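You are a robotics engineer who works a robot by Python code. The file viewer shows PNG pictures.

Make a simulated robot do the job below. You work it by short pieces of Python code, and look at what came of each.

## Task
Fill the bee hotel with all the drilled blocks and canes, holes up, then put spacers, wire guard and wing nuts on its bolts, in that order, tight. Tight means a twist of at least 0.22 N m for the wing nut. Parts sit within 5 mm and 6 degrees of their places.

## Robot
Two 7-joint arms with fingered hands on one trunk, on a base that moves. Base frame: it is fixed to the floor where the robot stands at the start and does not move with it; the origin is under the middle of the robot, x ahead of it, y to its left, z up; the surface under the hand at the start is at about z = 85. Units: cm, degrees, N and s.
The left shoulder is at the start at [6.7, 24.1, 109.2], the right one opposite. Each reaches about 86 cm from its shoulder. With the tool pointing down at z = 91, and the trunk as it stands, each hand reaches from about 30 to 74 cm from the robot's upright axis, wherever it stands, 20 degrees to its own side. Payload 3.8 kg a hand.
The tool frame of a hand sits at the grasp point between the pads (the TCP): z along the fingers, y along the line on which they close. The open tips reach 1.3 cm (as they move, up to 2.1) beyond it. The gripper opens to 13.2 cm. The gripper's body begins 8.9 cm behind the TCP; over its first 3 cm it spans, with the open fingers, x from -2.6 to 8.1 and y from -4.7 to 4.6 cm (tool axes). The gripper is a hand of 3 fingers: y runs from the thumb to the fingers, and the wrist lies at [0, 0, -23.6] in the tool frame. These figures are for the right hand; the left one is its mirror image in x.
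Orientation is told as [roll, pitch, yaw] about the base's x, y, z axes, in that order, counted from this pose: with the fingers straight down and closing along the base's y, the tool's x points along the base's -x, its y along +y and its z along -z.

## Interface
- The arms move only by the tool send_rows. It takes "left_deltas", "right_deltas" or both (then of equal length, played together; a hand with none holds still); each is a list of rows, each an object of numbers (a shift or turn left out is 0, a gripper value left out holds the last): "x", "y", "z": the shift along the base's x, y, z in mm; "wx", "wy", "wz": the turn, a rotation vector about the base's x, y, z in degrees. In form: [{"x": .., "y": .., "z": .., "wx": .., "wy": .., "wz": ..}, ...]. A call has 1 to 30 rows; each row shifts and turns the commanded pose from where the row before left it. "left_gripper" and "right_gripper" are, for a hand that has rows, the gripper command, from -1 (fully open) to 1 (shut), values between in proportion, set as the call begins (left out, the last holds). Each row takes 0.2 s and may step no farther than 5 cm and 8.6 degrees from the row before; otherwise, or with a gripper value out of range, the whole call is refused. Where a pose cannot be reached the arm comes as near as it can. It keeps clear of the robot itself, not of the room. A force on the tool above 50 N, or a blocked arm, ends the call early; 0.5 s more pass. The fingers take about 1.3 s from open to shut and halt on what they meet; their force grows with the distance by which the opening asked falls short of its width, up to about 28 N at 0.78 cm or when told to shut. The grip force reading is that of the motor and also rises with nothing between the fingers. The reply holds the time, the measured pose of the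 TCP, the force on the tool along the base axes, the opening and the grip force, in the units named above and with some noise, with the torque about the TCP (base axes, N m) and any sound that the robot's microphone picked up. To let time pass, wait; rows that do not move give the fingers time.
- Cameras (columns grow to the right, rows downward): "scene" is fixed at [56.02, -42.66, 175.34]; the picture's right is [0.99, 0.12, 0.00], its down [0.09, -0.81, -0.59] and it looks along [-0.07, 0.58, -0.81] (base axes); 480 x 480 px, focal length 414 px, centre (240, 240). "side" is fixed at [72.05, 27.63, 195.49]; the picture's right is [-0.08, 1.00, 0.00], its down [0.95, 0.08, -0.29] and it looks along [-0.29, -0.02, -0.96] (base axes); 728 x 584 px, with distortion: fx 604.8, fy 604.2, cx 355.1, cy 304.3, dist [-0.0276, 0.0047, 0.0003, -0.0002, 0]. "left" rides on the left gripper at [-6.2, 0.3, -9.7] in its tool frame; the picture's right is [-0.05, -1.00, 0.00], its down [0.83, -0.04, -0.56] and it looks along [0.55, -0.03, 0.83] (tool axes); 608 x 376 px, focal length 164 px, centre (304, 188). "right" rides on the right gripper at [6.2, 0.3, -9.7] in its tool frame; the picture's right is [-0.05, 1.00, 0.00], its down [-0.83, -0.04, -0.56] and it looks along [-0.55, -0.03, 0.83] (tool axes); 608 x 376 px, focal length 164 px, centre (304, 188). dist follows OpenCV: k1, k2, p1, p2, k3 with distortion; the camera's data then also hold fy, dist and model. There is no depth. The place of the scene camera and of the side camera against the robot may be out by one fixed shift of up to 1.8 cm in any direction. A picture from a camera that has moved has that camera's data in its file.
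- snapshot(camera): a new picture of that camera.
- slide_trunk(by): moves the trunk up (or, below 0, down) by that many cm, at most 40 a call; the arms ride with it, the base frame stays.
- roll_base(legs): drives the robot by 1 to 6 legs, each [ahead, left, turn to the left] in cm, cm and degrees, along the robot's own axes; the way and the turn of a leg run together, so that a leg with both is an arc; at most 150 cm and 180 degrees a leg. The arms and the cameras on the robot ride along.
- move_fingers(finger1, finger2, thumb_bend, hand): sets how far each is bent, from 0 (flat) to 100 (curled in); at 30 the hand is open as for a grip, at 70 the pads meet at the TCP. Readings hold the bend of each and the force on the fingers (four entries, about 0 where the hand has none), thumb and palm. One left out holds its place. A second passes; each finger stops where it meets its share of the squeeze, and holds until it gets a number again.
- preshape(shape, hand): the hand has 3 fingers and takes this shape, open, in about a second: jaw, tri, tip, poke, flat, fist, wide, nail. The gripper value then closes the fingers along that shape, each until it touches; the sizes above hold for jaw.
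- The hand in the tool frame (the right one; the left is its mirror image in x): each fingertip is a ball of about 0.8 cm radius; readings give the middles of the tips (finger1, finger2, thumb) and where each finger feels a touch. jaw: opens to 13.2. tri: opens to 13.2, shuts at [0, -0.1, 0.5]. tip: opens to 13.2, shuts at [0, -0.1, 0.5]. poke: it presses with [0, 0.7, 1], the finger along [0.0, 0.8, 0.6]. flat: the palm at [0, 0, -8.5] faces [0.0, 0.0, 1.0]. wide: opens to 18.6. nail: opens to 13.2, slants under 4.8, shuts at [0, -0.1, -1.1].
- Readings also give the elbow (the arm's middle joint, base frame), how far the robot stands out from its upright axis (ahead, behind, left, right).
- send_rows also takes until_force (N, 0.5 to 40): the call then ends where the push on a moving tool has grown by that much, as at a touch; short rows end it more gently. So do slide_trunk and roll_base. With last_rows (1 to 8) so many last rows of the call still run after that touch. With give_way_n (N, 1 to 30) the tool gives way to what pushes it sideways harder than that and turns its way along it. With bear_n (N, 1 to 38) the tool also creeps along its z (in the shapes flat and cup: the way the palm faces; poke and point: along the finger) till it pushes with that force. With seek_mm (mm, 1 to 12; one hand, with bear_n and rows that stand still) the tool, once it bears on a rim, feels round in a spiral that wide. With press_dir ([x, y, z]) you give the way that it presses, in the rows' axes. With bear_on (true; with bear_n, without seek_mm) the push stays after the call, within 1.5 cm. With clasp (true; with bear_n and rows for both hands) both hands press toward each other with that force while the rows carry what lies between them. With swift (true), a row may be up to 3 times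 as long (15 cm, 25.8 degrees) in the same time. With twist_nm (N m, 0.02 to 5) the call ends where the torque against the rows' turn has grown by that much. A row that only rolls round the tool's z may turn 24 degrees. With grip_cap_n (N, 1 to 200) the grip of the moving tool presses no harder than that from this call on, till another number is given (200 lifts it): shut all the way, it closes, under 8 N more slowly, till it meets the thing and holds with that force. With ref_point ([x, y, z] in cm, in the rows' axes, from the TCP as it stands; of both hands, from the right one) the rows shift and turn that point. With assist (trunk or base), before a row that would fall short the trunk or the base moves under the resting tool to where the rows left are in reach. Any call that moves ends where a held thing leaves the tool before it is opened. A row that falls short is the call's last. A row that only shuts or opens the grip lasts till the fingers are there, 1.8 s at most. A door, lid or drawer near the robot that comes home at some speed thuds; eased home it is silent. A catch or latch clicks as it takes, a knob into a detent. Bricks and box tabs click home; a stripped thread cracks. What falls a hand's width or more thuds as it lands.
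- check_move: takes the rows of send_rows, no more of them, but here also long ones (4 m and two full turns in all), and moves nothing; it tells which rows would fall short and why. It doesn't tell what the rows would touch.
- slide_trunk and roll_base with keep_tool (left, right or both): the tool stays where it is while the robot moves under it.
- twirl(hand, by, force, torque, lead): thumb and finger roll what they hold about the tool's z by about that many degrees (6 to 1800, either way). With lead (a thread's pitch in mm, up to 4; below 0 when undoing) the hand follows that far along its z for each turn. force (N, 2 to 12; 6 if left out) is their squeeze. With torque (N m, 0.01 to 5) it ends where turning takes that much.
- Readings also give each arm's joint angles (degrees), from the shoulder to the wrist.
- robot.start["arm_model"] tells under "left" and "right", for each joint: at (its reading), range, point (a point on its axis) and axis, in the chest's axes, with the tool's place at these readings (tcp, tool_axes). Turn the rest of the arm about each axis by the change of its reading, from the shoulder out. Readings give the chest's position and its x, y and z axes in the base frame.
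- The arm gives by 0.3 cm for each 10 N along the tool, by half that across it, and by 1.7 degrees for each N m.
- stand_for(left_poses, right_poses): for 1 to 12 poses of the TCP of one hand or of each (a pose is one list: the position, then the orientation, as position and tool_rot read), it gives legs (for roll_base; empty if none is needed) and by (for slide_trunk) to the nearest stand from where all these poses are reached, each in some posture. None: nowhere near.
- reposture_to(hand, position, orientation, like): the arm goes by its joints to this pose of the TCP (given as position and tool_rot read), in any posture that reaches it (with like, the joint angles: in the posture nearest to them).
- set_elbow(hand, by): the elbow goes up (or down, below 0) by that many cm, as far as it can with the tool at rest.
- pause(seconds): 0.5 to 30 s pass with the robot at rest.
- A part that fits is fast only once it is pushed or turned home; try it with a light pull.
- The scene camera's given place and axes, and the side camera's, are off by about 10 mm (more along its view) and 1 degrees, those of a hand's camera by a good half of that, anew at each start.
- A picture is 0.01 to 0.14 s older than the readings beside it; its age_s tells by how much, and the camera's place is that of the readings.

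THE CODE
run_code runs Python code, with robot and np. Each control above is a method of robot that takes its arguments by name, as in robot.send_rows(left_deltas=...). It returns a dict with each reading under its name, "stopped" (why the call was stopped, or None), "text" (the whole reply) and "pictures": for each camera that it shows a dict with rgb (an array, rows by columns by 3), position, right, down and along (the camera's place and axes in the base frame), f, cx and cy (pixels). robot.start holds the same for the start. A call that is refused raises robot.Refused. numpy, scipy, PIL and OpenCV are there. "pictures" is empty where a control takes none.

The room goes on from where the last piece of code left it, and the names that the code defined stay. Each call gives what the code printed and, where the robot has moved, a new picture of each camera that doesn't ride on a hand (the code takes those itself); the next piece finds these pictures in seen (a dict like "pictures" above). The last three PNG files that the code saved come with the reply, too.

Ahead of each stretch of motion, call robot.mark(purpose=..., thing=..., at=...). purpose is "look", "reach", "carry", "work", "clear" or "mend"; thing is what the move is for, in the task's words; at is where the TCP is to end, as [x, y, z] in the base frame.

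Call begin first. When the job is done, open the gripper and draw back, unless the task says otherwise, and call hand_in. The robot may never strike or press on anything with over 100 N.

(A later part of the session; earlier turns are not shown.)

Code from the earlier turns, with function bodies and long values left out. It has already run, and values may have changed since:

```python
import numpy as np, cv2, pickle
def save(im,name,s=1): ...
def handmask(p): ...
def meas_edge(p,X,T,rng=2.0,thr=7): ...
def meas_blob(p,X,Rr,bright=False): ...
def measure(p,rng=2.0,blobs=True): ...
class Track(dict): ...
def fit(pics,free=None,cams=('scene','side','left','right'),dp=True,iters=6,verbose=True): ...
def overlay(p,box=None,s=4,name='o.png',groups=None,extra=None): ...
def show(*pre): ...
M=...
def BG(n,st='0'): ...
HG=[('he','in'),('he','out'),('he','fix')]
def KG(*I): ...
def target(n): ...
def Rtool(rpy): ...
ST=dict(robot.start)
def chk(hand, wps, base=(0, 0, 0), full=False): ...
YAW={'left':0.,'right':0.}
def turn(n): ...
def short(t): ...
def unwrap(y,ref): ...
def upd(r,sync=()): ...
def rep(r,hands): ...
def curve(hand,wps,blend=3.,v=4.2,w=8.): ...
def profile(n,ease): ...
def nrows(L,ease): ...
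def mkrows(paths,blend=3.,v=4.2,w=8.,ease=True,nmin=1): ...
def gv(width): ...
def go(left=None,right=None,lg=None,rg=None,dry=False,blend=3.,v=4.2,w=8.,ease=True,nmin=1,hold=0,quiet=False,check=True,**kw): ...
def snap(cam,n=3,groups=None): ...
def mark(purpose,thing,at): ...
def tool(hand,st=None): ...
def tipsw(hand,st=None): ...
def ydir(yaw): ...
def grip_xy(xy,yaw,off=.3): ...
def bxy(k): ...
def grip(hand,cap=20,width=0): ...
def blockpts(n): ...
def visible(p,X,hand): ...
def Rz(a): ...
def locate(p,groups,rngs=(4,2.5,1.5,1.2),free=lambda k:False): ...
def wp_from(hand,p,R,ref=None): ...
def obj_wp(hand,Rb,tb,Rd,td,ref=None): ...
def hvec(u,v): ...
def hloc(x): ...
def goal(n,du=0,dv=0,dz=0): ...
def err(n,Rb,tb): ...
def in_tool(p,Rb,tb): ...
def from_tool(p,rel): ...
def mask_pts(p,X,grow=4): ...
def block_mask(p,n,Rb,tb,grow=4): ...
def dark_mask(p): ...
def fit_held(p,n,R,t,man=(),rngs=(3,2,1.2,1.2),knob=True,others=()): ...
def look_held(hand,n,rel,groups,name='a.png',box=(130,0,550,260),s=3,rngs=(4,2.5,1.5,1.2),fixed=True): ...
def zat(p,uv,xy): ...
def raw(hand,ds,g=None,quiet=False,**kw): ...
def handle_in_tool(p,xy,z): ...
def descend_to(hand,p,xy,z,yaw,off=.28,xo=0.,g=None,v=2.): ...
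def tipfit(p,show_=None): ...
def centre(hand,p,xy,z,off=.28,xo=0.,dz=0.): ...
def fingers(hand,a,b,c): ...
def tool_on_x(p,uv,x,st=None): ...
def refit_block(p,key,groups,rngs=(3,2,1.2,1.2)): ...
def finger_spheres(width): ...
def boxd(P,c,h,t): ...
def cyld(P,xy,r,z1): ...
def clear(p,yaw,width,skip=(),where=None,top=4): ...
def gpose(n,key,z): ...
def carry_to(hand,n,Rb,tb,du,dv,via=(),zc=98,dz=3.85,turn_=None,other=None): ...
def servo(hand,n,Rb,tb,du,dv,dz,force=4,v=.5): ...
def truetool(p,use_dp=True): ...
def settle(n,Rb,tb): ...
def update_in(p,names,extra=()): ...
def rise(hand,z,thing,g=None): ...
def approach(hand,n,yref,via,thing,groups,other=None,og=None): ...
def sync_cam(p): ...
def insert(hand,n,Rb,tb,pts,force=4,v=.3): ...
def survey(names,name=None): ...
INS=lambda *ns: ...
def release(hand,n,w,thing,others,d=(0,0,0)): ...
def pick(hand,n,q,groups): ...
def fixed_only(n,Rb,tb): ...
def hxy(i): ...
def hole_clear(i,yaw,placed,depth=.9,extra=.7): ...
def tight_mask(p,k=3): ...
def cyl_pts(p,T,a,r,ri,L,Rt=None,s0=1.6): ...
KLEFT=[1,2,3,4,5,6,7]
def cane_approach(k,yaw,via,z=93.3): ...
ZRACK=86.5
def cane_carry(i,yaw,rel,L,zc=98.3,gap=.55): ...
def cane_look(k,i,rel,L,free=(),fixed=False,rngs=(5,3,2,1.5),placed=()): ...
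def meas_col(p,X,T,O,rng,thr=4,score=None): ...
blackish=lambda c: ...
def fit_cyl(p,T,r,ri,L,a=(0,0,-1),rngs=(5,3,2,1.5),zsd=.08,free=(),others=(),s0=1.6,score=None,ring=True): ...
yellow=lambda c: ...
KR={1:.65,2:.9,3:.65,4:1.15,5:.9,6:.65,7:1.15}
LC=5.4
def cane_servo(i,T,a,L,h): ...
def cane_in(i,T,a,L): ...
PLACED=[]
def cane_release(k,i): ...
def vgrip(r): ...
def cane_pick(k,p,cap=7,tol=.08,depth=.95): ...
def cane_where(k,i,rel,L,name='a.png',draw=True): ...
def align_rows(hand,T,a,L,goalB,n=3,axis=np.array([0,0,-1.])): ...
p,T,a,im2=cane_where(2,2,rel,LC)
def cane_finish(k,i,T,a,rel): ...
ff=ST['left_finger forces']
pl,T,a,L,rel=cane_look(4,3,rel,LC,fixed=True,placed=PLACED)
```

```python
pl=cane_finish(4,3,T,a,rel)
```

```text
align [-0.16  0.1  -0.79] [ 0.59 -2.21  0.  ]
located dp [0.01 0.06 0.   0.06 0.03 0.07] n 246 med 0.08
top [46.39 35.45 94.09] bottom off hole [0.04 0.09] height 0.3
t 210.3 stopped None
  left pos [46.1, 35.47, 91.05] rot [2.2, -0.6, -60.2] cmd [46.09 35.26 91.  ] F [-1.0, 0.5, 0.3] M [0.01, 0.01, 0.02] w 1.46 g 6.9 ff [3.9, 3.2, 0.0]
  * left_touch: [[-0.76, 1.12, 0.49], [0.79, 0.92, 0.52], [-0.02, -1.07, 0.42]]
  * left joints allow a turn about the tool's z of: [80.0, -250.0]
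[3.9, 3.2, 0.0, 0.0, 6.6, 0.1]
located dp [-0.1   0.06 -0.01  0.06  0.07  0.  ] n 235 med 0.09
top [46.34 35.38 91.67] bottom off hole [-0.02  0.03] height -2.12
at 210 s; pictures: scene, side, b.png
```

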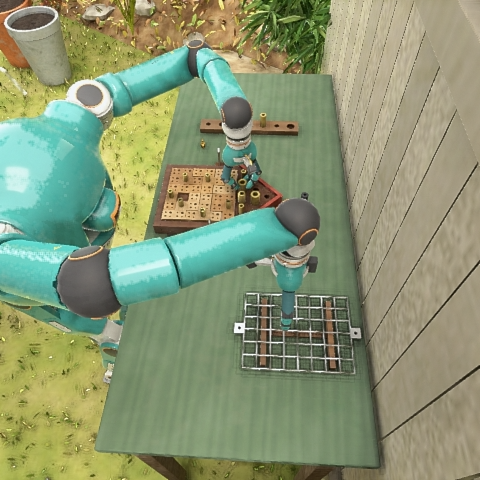

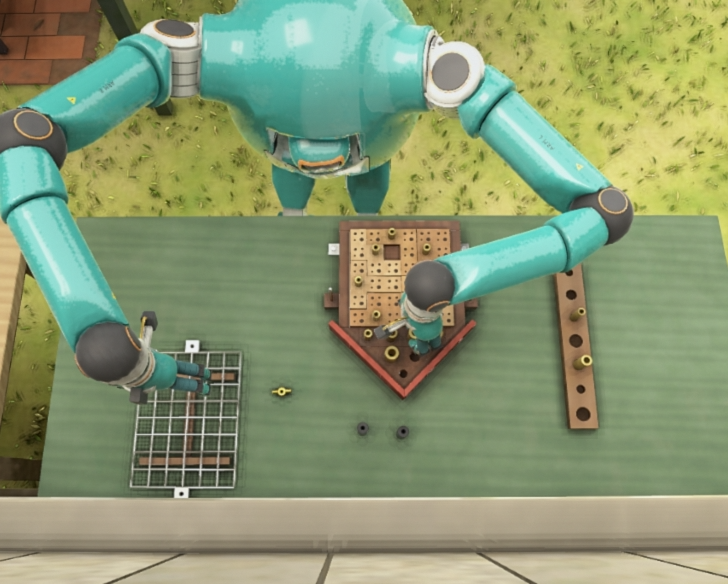

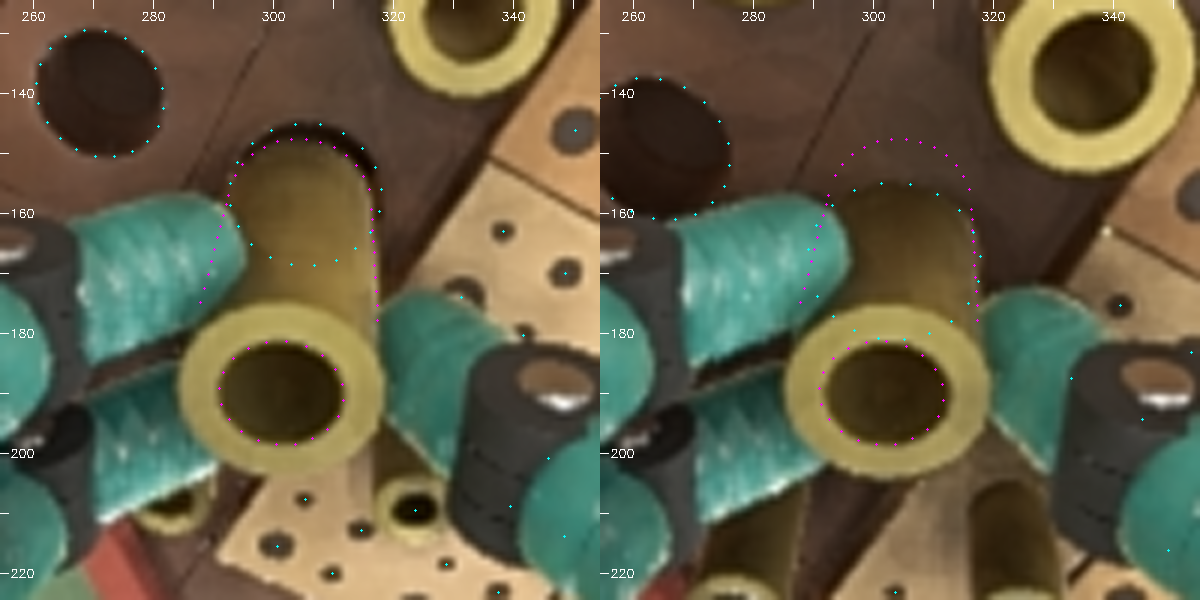

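```python
cane_release(4,3)
pl=cane_approach(3,4,[[45.8,38,96.5,-52]])
```

```text
None 2.23 [0.0, 0.0, 0.1, 0.0, 0.0, 0.0]
t 214.7 stopped None
  left pos [40.2, 65.09, 93.17] rot [0.0, -0.1, 3.7] cmd [40.09 64.87 93.3 ] F [1.2, 0.3, 0.2] M [0.02, 0.01, 0.0] w 1.82 g 0.0 ff [0.1, 0.0, 0.1]
  * left joints allow a turn about the tool's z of: [100.0, -240.0]
located dp [-0.01  0.06 -0.12 -0.03  0.07  0.08] n 153 med 0.14
cane in tool [0.11 0.32 2.25]
at 215 s; pictures: scene, side, a.png
```

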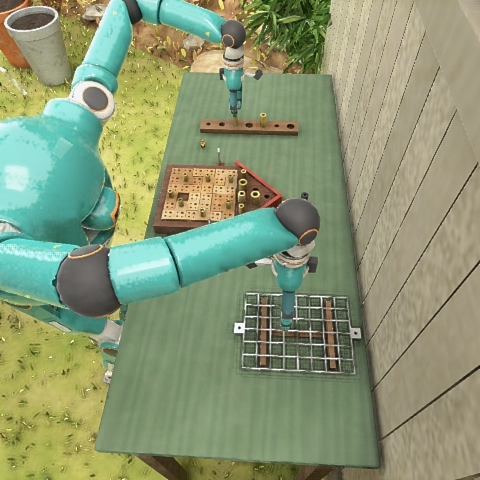

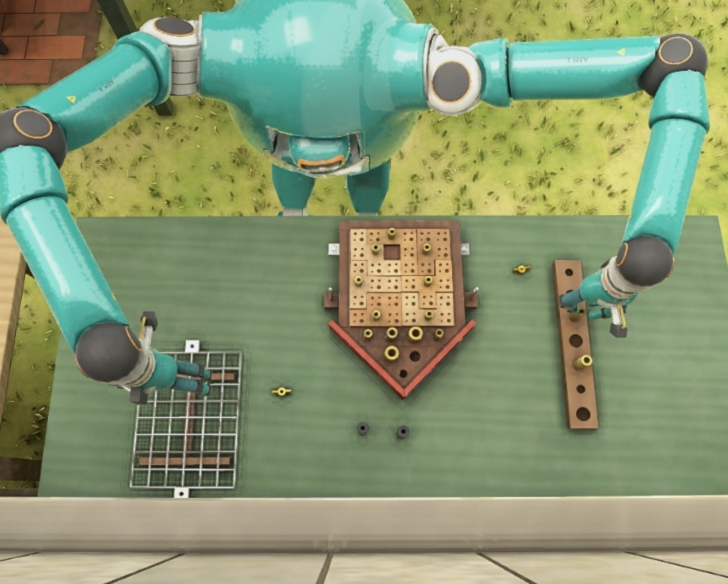

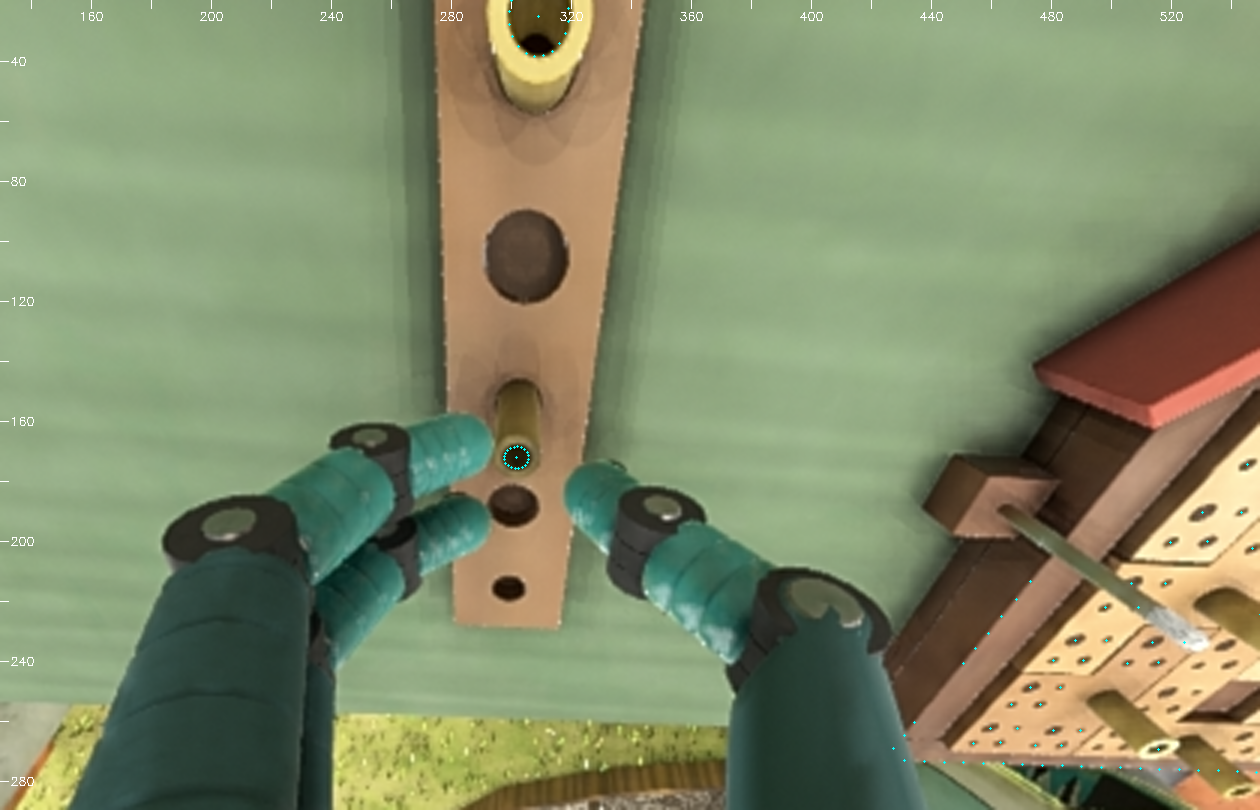

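```python
pBL6=pl
k=3; w,off=vgrip(KR[k]); yaw=YAW['left']; xy=bxy('k3'); g=xy-off*ydir(yaw); z=M['zk']-.95+.5
r=go(left=[[*g,92.4,yaw],[*g,z,yaw]],blend=.4,v=1.0,until_force=4,quiet=True,grip_cap_n=5); assert not r['stopped']
def thin_meas(k):
    q=snap('left',10); q['dp']=np.r_[0,0,0,pl['dp'][3:]]; q['mask']=tight_mask(q); print('raw',truetool(q)[0])
    locate(q,KG(*KLEFT)+HG[1:2]+sum([BG(n,'in')[1:] for n in('U','F','P1')],[]),rngs=(3,2,1.5,1.2)); sync_cam(q)
    T,a,r_,L,X=fit_cyl(q,np.r_[bxy(f'k{k}'),M['zk']],KR[k],M[f'k{k}.r']+.03,M['zk']-ZRACK,zsd=.02); tt,Rt=truetool(q)
    Gp=T+a*.95; print('tool',tt,'grip point in tool',Rt.T@(Gp-tt),'model',handle_in_tool(q,bxy(f'k{k}'),M['zk']-.95))
    overlay(q,(250,110,360,230),7,'a.png',[],X); return q,Gp
q,Gp=thin_meas(3)
```

```text
raw [39.96 64.72 90.65]
located dp [ 0.05  0.1   0.02  0.06  0.13 -0.04] n 117 med 0.16
cyl top [40.08 65.22 91.02] bottom [40.13 65.19 86.5 ] tilt [ 0.66 -0.38] r,L,ri [0.65 4.52 0.41] n [13 13 20] [] med 0.12
tool [40.   64.85 90.68] grip point in tool [-0.11  0.36  0.61] model [-0.09  0.4   0.61]
at 216 s; pictures: scene, side, a.png
```

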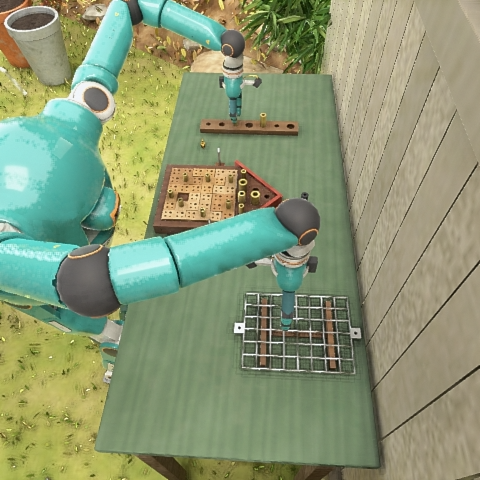

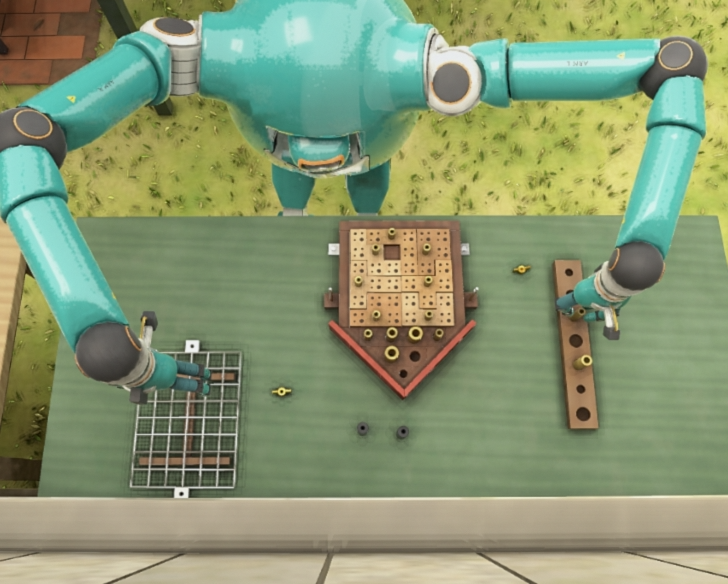

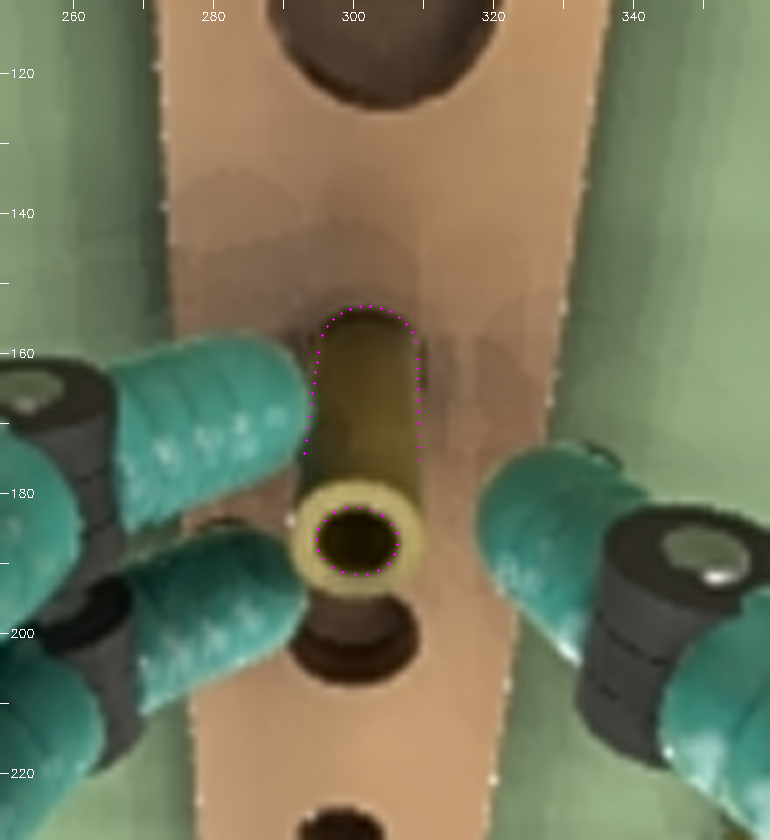

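```python
tt,Rt=truetool(q); d=Rt@np.array([-.16,-.02,.1])
r=raw('left',[d],quiet=True)
q,Gp=thin_meas(3)
```

```text
raw [39.96 64.74 90.48]
located dp [ 0.05  0.06  0.04 -0.06  0.06  0.09] n 112 med 0.16
cyl top [40.07 65.2  91.02] bottom [40.08 65.24 86.5 ] tilt [0.13 0.52] r,L,ri [0.65 4.52 0.4 ] n [11 12 20] [] med 0.12
tool [40.02 64.79 90.51] grip point in tool [-0.09  0.41  0.44] model [-0.08  0.46  0.44]
at 217 s; pictures: scene, side, a.png
```

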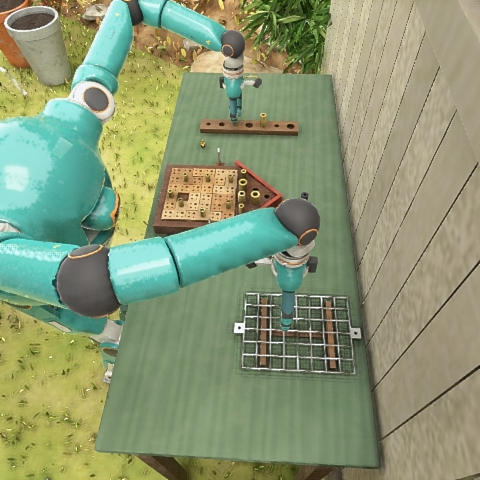

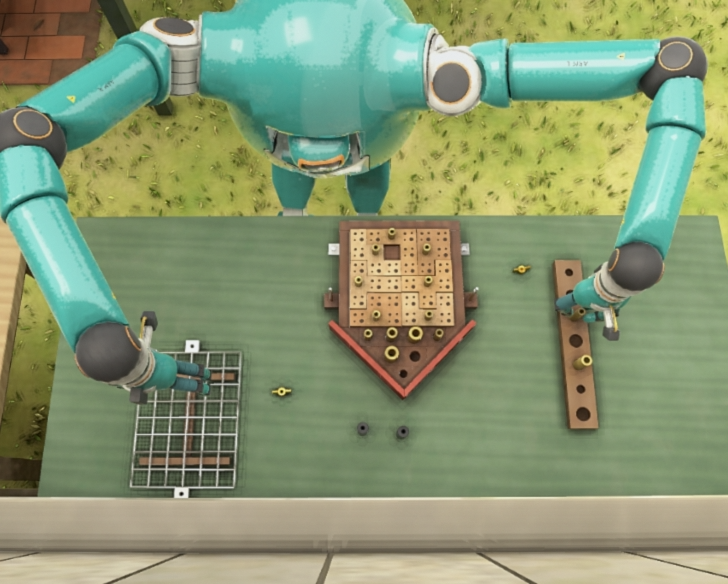

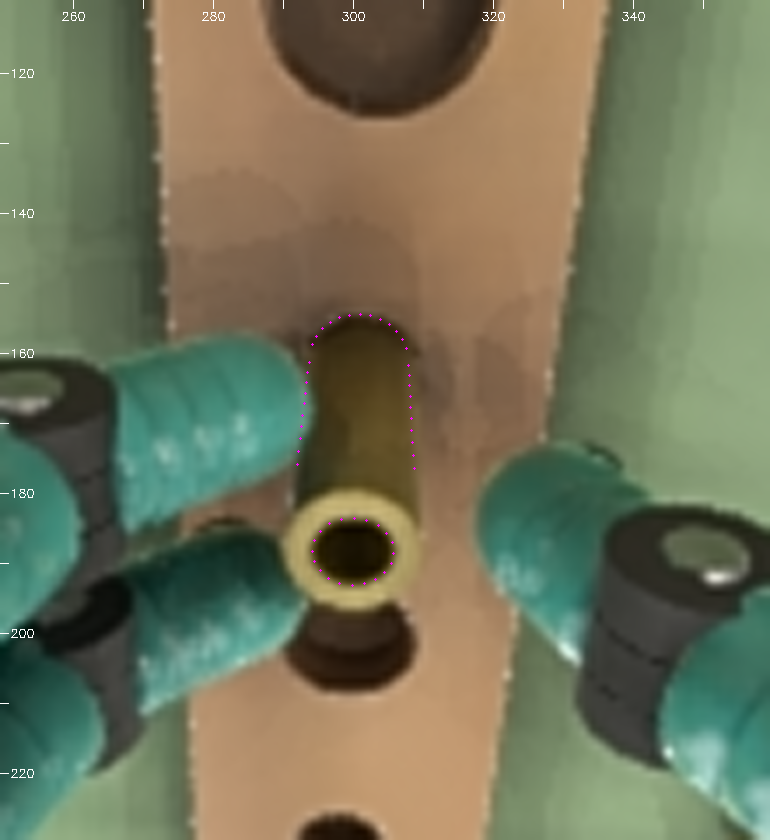

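```python
tt,Rt=truetool(q); d=Rt@np.array([-.13,.04,0])
r=raw('left',[d],quiet=True)
q,Gp=thin_meas(3); tt,Rt=truetool(q); h=Rt.T@(Gp-tt)
if -.04<h[0]<.12:
    r=fingers('left',70,70,70); upd(robot.pause(seconds=.5)); print(ST['left_finger forces'],ST['left_fingertips'],ST['left_touch'])
    q,Gp=thin_meas(3)
```

```text
raw [40.38 64.88 90.49]
located dp [-0.08 -0.08  0.02 -0.04  0.09  0.01] n 121 med 0.15
cyl top [40.1  65.29 91.02] bottom [40.13 65.29 86.5 ] tilt [0.39 0.12] r,L,ri [0.65 4.52 0.41] n [10 12 20] [] med 0.11
tool [40.29 64.8  90.51] grip point in tool [0.16 0.49 0.44] model [0.19 0.46 0.44]
at 217 s; pictures: scene, side, a.png
```

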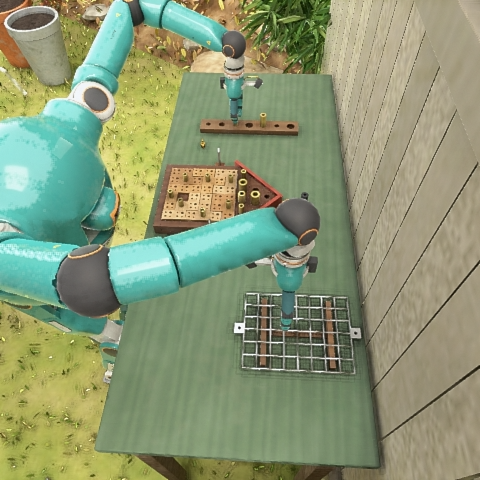

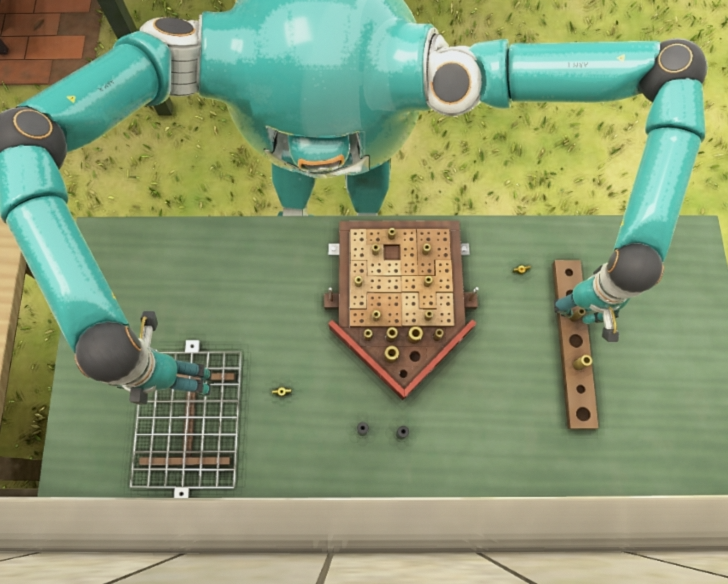

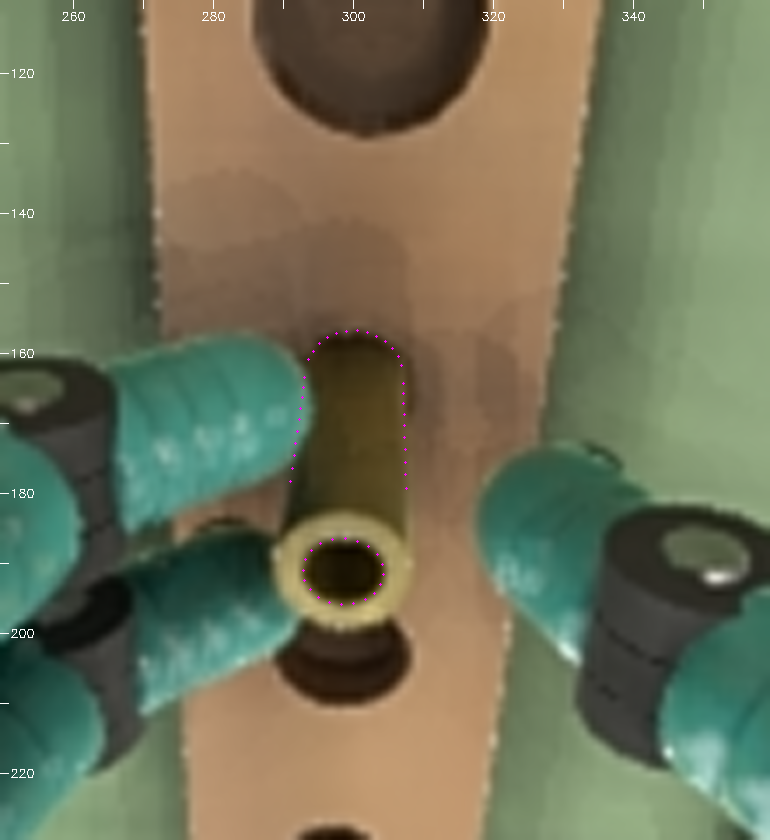

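```python
tt,Rt=truetool(q); d=Rt@np.array([.1,.08,0])
r=raw('left',[d],quiet=True)
q,Gp=thin_meas(3); tt,Rt=truetool(q); h=Rt.T@(Gp-tt)
if -.08<h[0]<.17:
    r=fingers('left',70,70,70); upd(robot.pause(seconds=.5)); print(ST['left_finger forces'],ST['left_fingertips'],ST['left_touch'])
    q,Gp=thin_meas(3)
```

```text
raw [40.09 64.83 90.64]
located dp [ 0.08  0.02 -0.07  0.11  0.02 -0.01] n 116 med 0.11
cyl top [40.07 65.23 91.02] bottom [40.1  65.23 86.5 ] tilt [ 0.4  -0.09] r,L,ri [0.65 4.52 0.4 ] n [14 13 20] [] med 0.13
tool [40.18 64.89 90.56] grip point in tool [0.08 0.35 0.49] model [0.09 0.37 0.49]
t 219.1 stopped None
  left pos [40.22, 65.15, 90.58] rot [0.1, -0.1, 3.6] cmd [40.18 64.89 90.56] F [0.2, 0.4, 0.1] M [0.03, 0.0, -0.01] w 1.02 g 2.3 ff [1.1, 1.1, 0.1]
  * left_mean force: [-0.05, -0.09, 0.14]
  * left_touch: [[-0.62, 0.7, 0.64], [0.57, 0.72, 0.54], [-0.03, -0.29, 0.51]]
  * right_mean force: [-0.33, 0.02, 0.02]
  tips [[-1.19, 1.12, 0.48], [1.2, 1.05, 0.59], [-0.04, -1.15, 0.55]] [68.0, 68.0, 70.0] [1.1, 1.1, 0.1, 0.0, 1.8, 0.0]
[2.8, 2.5, 0.0, 0.1, 3.8, 0.1] [[-1.19, 1.12, 0.48], [1.2, 1.02, 0.66], [-0.06, -0.87, 0.4]] [[-0.62, 0.85, 0.53], [0.6, 0.7, 0.61], [-0.01, -0.21, 0.52]]
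raw [40.09 64.84 90.62]
located dp [ 0.05  0.02 -0.07  0.11  0.02  0.01] n 109 med 0.13
cyl top [40.11 65.4  91.02] bottom [40.1  65.23 86.5 ] tilt [-0.16 -2.22] r,L,ri [0.65 4.52 0.41] n [10 10 20] [] med 0.09
tool [40.14 64.89 90.55] grip point in tool [0.   0.48 0.48] model [0.05 0.37 0.48]
at 220 s; pictures: scene, side, a.png
```

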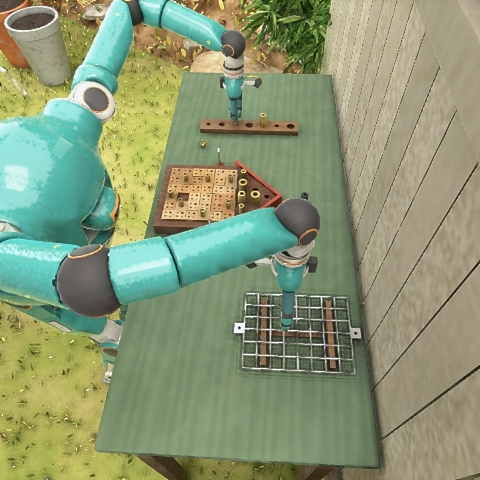

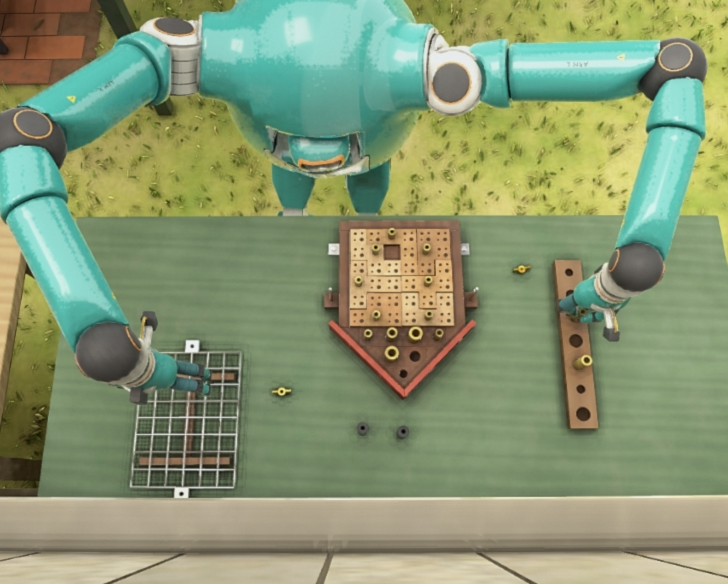

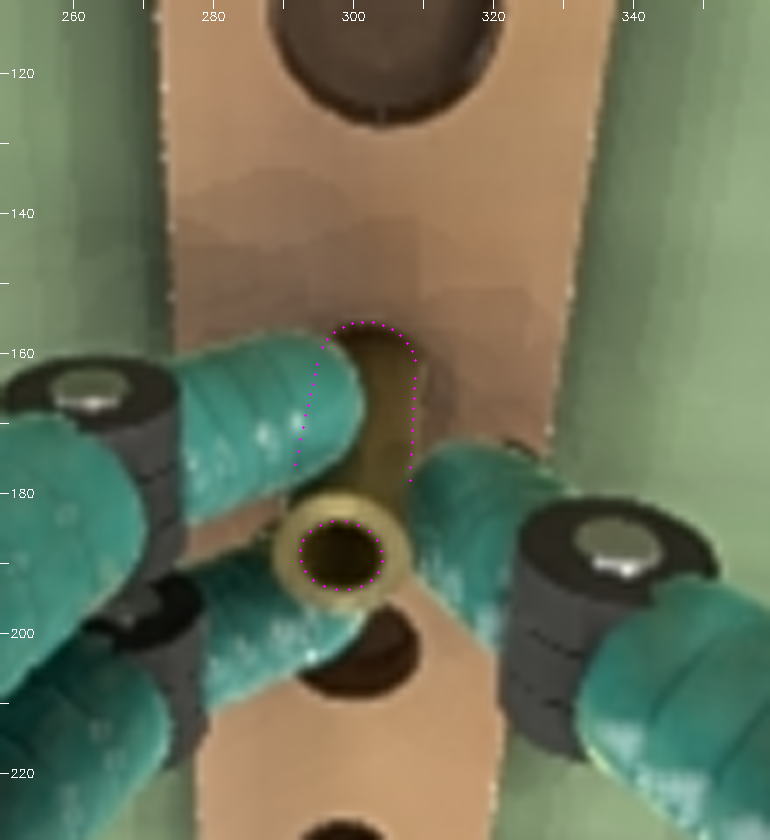

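```python
KLEFT.remove(3)
rel=(np.array([0.0,.56,-.47]),np.array([0,-.07,1.]))
cane_carry(7,0,rel,LC,gap=1.0)
pl,T,a,L,rel=cane_look(3,7,rel,LC,fixed=True,placed=PLACED)
```

```text
t 222.7 stopped None
  left pos [53.3, 33.86, 94.21] rot [0.0, 0.0, 0.1] cmd [53.27 33.6  94.32] F [-0.9, -0.1, -0.1] M [-0.02, -0.05, 0.03] w 0.87 g 4.5 ff [3.0, 2.7, 0.0]
  * left_touch: [[-0.61, 0.89, 0.59], [0.6, 0.68, 0.58], [0.03, -0.18, 0.48]]
  * left joints allow a turn about the tool's z of: [130.0, -200.0]
[3.0, 2.7, 0.0, 0.1, 3.8, 0.0] [[-1.19, 1.12, 0.48], [1.22, 0.94, 0.51], [-0.06, -0.87, 0.4]]
located dp [ 0.09 -0.05  0.11  0.07  0.13  0.08] n 194 med 0.09
cyl top [53.38 34.27 94.78] bottom [53.16 33.73 89.41] tilt [-2.33 -5.79] r,L,ri [0.65 5.4  0.41] n [10 13 20] [22, 0] med 0.11
in tool (array([-0.03,  0.59, -0.49]), array([ 0.04, -0.1 ,  0.99])) 
bottom off hole [-0.11 -0.05] height 1.02
at 223 s; pictures: scene, side, a.png
```

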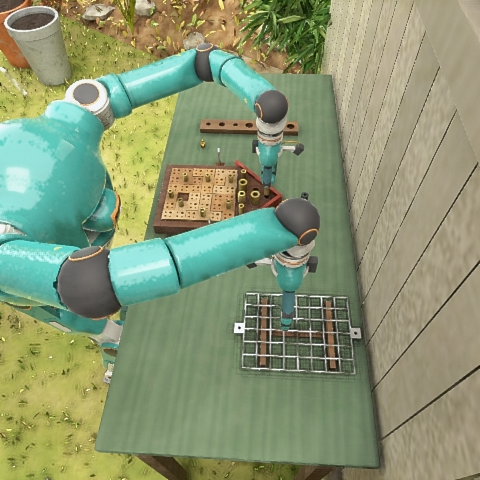

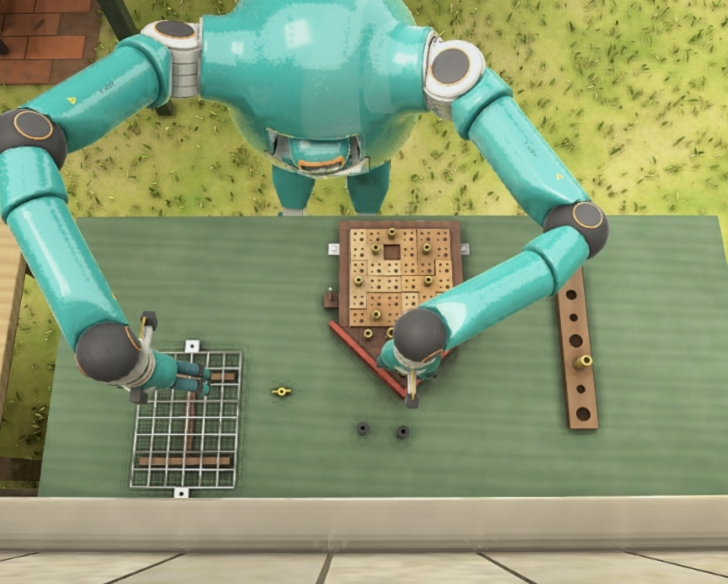

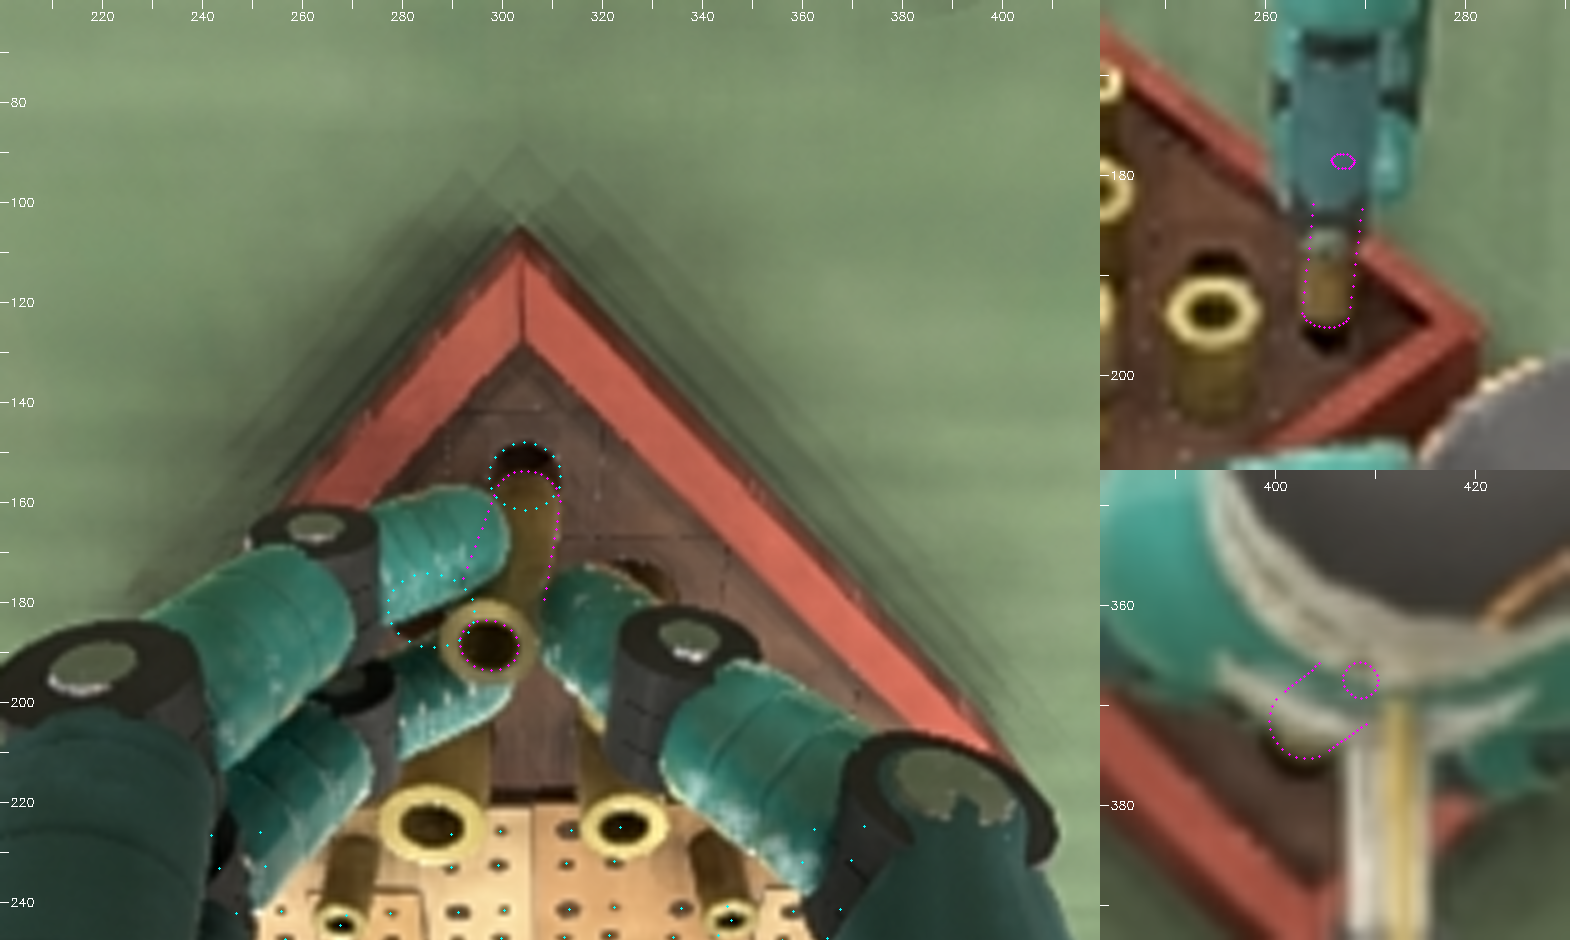

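```python
pl=cane_finish(3,7,T,a,rel)
```

```text
align [-0.09 -0.44 -0.74] [ 5.77 -2.32  0.  ]
located dp [ 0.06  0.08 -0.06  0.05  0.   -0.  ] n 192 med 0.08
top [53.19 33.65 94.13] bottom off hole [-0.09 -0.15] height 0.34
t 226.0 stopped None
  left pos [53.26, 33.42, 91.1] rot [5.4, -2.2, -0.1] cmd [53.25 33.24 91.15] F [0.4, -0.8, -0.5] M [0.02, -0.01, 0.01] w 0.87 g 5.1 ff [3.1, 2.9, 0.1]
  * left_touch: [[-0.58, 0.91, 0.58], [0.63, 0.67, 0.67], [0.04, -0.16, 0.54]]
  * left joints allow a turn about the tool's z of: [140.0, -200.0]
[3.1, 2.9, 0.1, 0.0, 3.9, 0.1]
located dp [-0.03  0.01 -0.01 -0.07  0.04  0.03] n 179 med 0.07
top [53.29 33.81 91.6 ] bottom off hole [0.   0.01] height -2.19
at 226 s; pictures: scene, side, b.png
```

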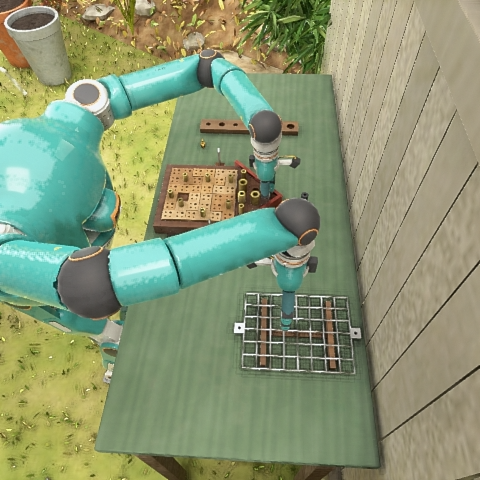

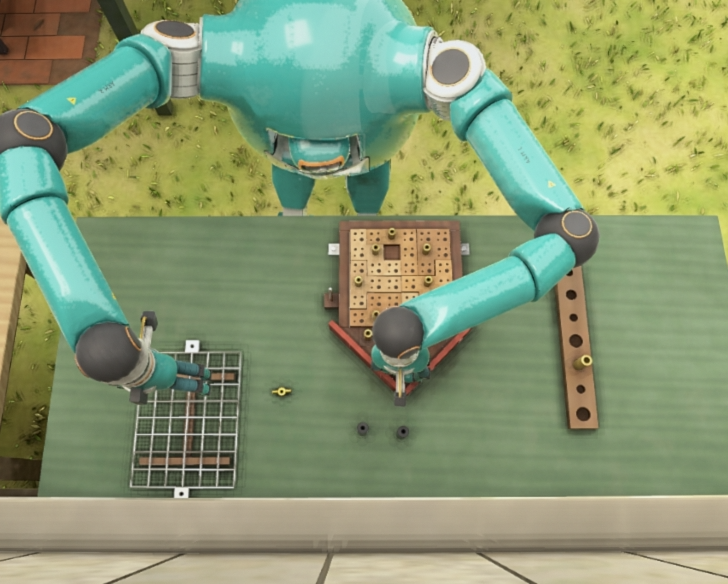

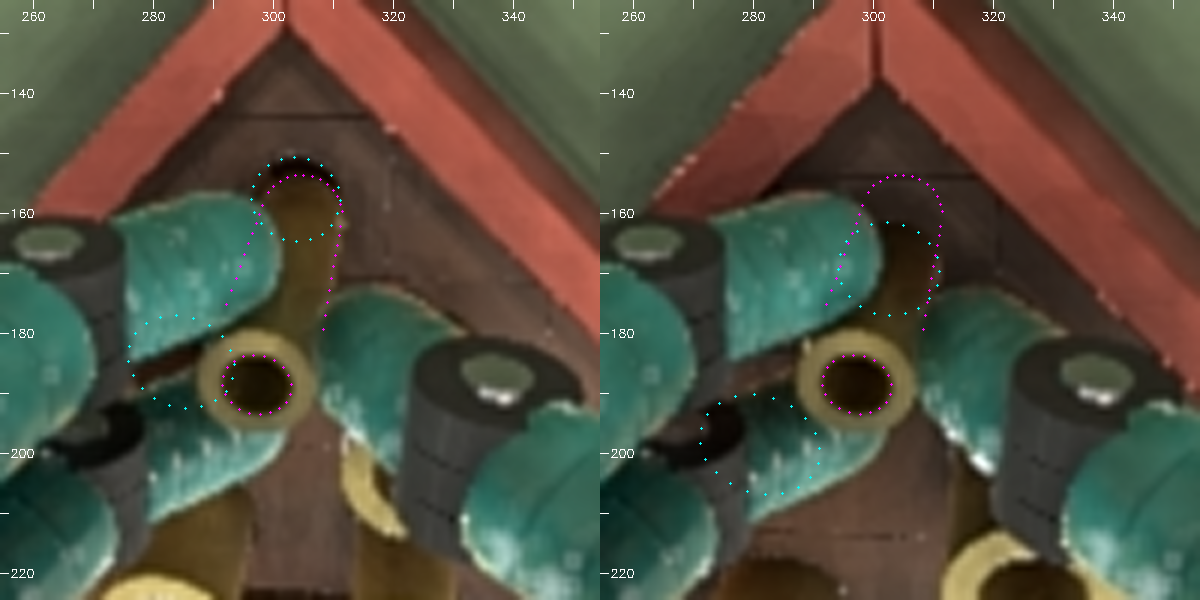

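```python
pSP=[pl]
cane_release(3,7)
pl=cane_approach(5,4,[[53,36,96.5,0]])
```

```text
None 1.0 [0.0, 0.0, 0.0, 0.0, 0.0, 0.0]
t 230.6 stopped None
  left pos [48.98, 65.69, 93.5] rot [0.4, 0.0, 4.2] cmd [49.05 65.56 93.3 ] F [-0.2, -0.7, 0.9] M [0.02, 0.02, 0.02] w 2.14 g 0.0 ff [0.0, 0.0, 0.1]
  * left joints allow a turn about the tool's z of: [90.0, -240.0]
located dp [-0.03  0.1   0.05 -0.1   0.    0.06] n 125 med 0.16
cane in tool [-0.02  0.27  2.34]
at 231 s; pictures: scene, side, a.png
```

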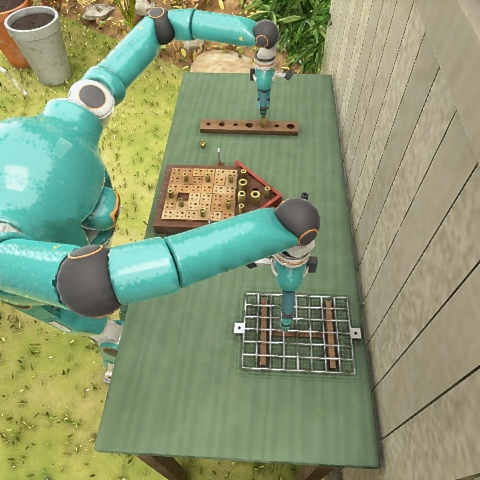

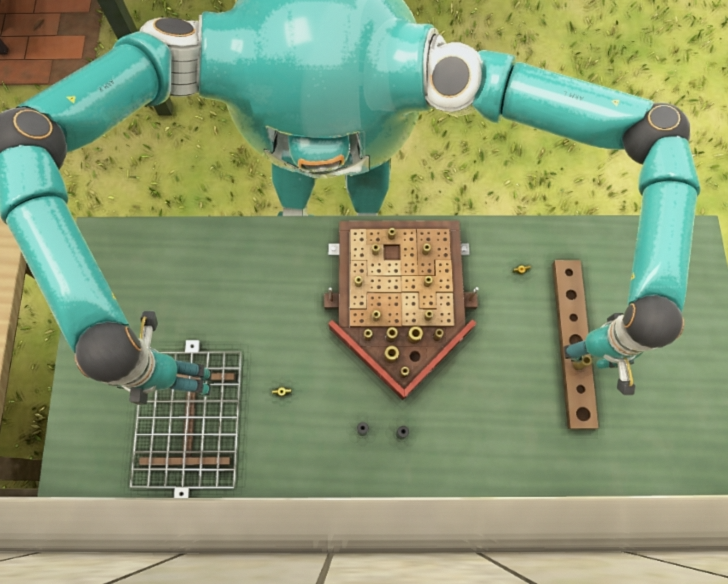

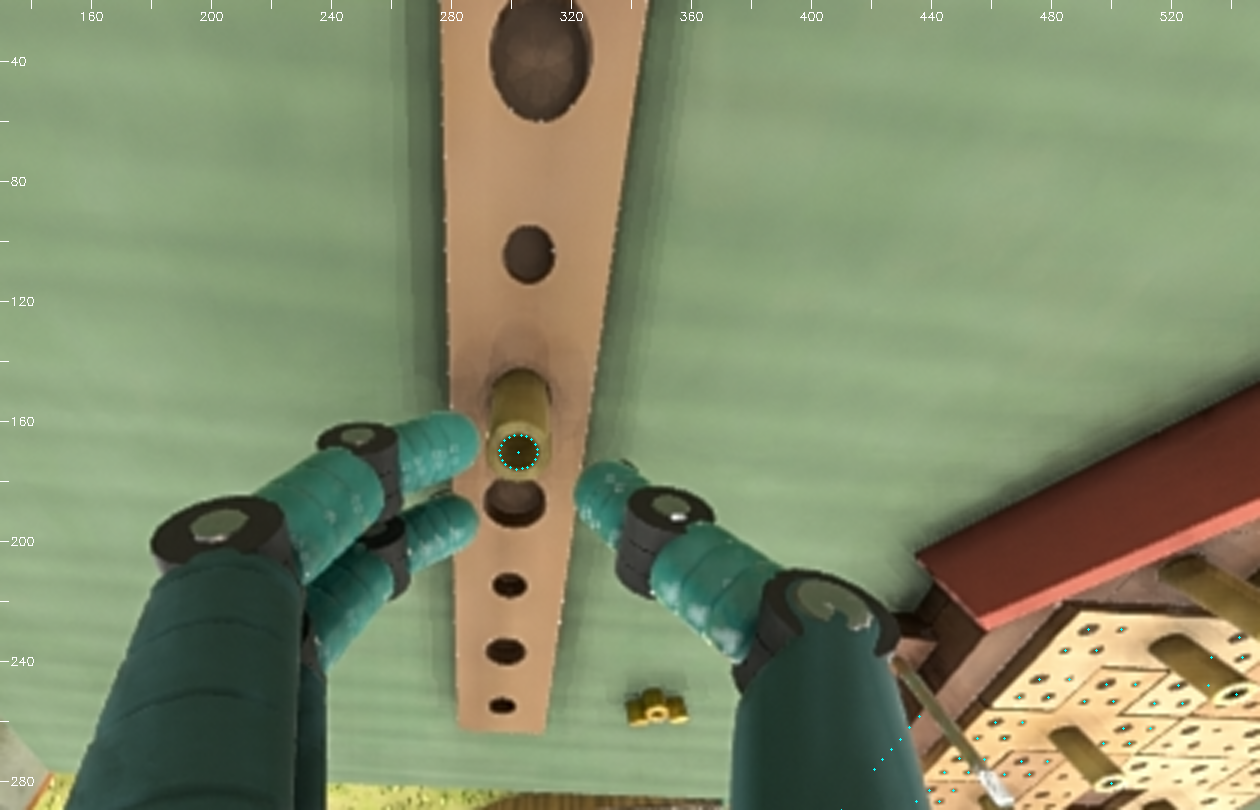

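```python
pBL7=pl
rel=cane_pick(5,pl,cap=7,tol=.2)
ff=ST['left_finger forces']; assert ff[0]>1.5 and ff[1]>1.5 and ff[4]>3
rel=(np.array([rel[0][0]*.5,rel[0][1],rel[0][2]]),np.array([0,-.03,1.]))
cane_carry(6,-30,rel,LC,gap=1.0)
pl,T,a,L,rel=cane_look(5,6,rel,LC,fixed=True,placed=PLACED)
```

```text
located dp [-0.08  0.07 -0.09  0.02 -0.   -0.01] n 22 med 0.25
cane in tool [-0.14  0.3   0.38]
t 233.4 stopped None
  left pos [48.93, 65.75, 90.55] rot [-0.1, -0.2, 4.2] cmd [48.9  65.55 90.45] F [0.4, -0.2, -0.4] M [-0.02, -0.01, 0.01] w 0.74 g 6.9 ff [4.4, 3.2, 0.0]
  * left_mean force: [-0.26, 0.27, 0.21]
  * left_touch: [[-0.8, 0.95, 0.62], [0.72, 0.84, 0.47], [-0.14, -0.68, 0.42]]
  * right_mean force: [0.17, -0.04, -0.11]
  * left joints allow a turn about the tool's z of: [90.0, -240.0]
  tips [[-1.25, 1.3, 0.64], [1.19, 1.26, 0.51], [0.06, -1.29, 0.44]]
[4.4, 3.2, 0.0, 0.0, 7.0, 0.1]
cyl top [48.94 65.87 91.02] bottom [49.03 65.76 86.51] tilt [ 1.13 -1.46] r,L,ri [0.9  4.52 0.57] n [10 13 20] [] med 0.12
in tool (array([-0.06,  0.32, -0.53]), array([-0.01, -0.03,  1.  ]))
t 236.4 stopped None
  left pos [49.85, 35.59, 94.13] rot [-0.3, 0.3, -29.9] cmd [49.81 35.6  94.26] F [-0.3, 0.1, 0.0] M [0.01, 0.03, -0.03] w 0.74 g 6.7 ff [4.9, 3.4, 0.0]
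  * left_touch: [[-0.75, 0.84, 0.55], [0.65, 0.92, 0.49], [-0.15, -0.66, 0.38]]
  * left joints allow a turn about the tool's z of: [110.0, -230.0]
[4.9, 3.4, 0.0, 0.1, 6.9, 0.1] [[-1.25, 1.3, 0.64], [1.19, 1.26, 0.51], [0.06, -1.29, 0.44]]
located dp [ 0.01  0.01  0.05  0.08  0.15 -0.01] n 153 med 0.08
cyl top [50.08 35.72 94.75] bottom [49.96 35.63 89.36] tilt [-1.3  -0.94] r,L,ri [0.9  5.4  0.57] n [11 13 20] [23, 7] med 0.12
in tool (array([-0.07,  0.32, -0.55]), array([ 0.01, -0.02,  1.  ])) 
bottom off hole [ 0.05 -0.09] height 0.97
at 236 s; pictures: scene, side, b.png, a.png
```

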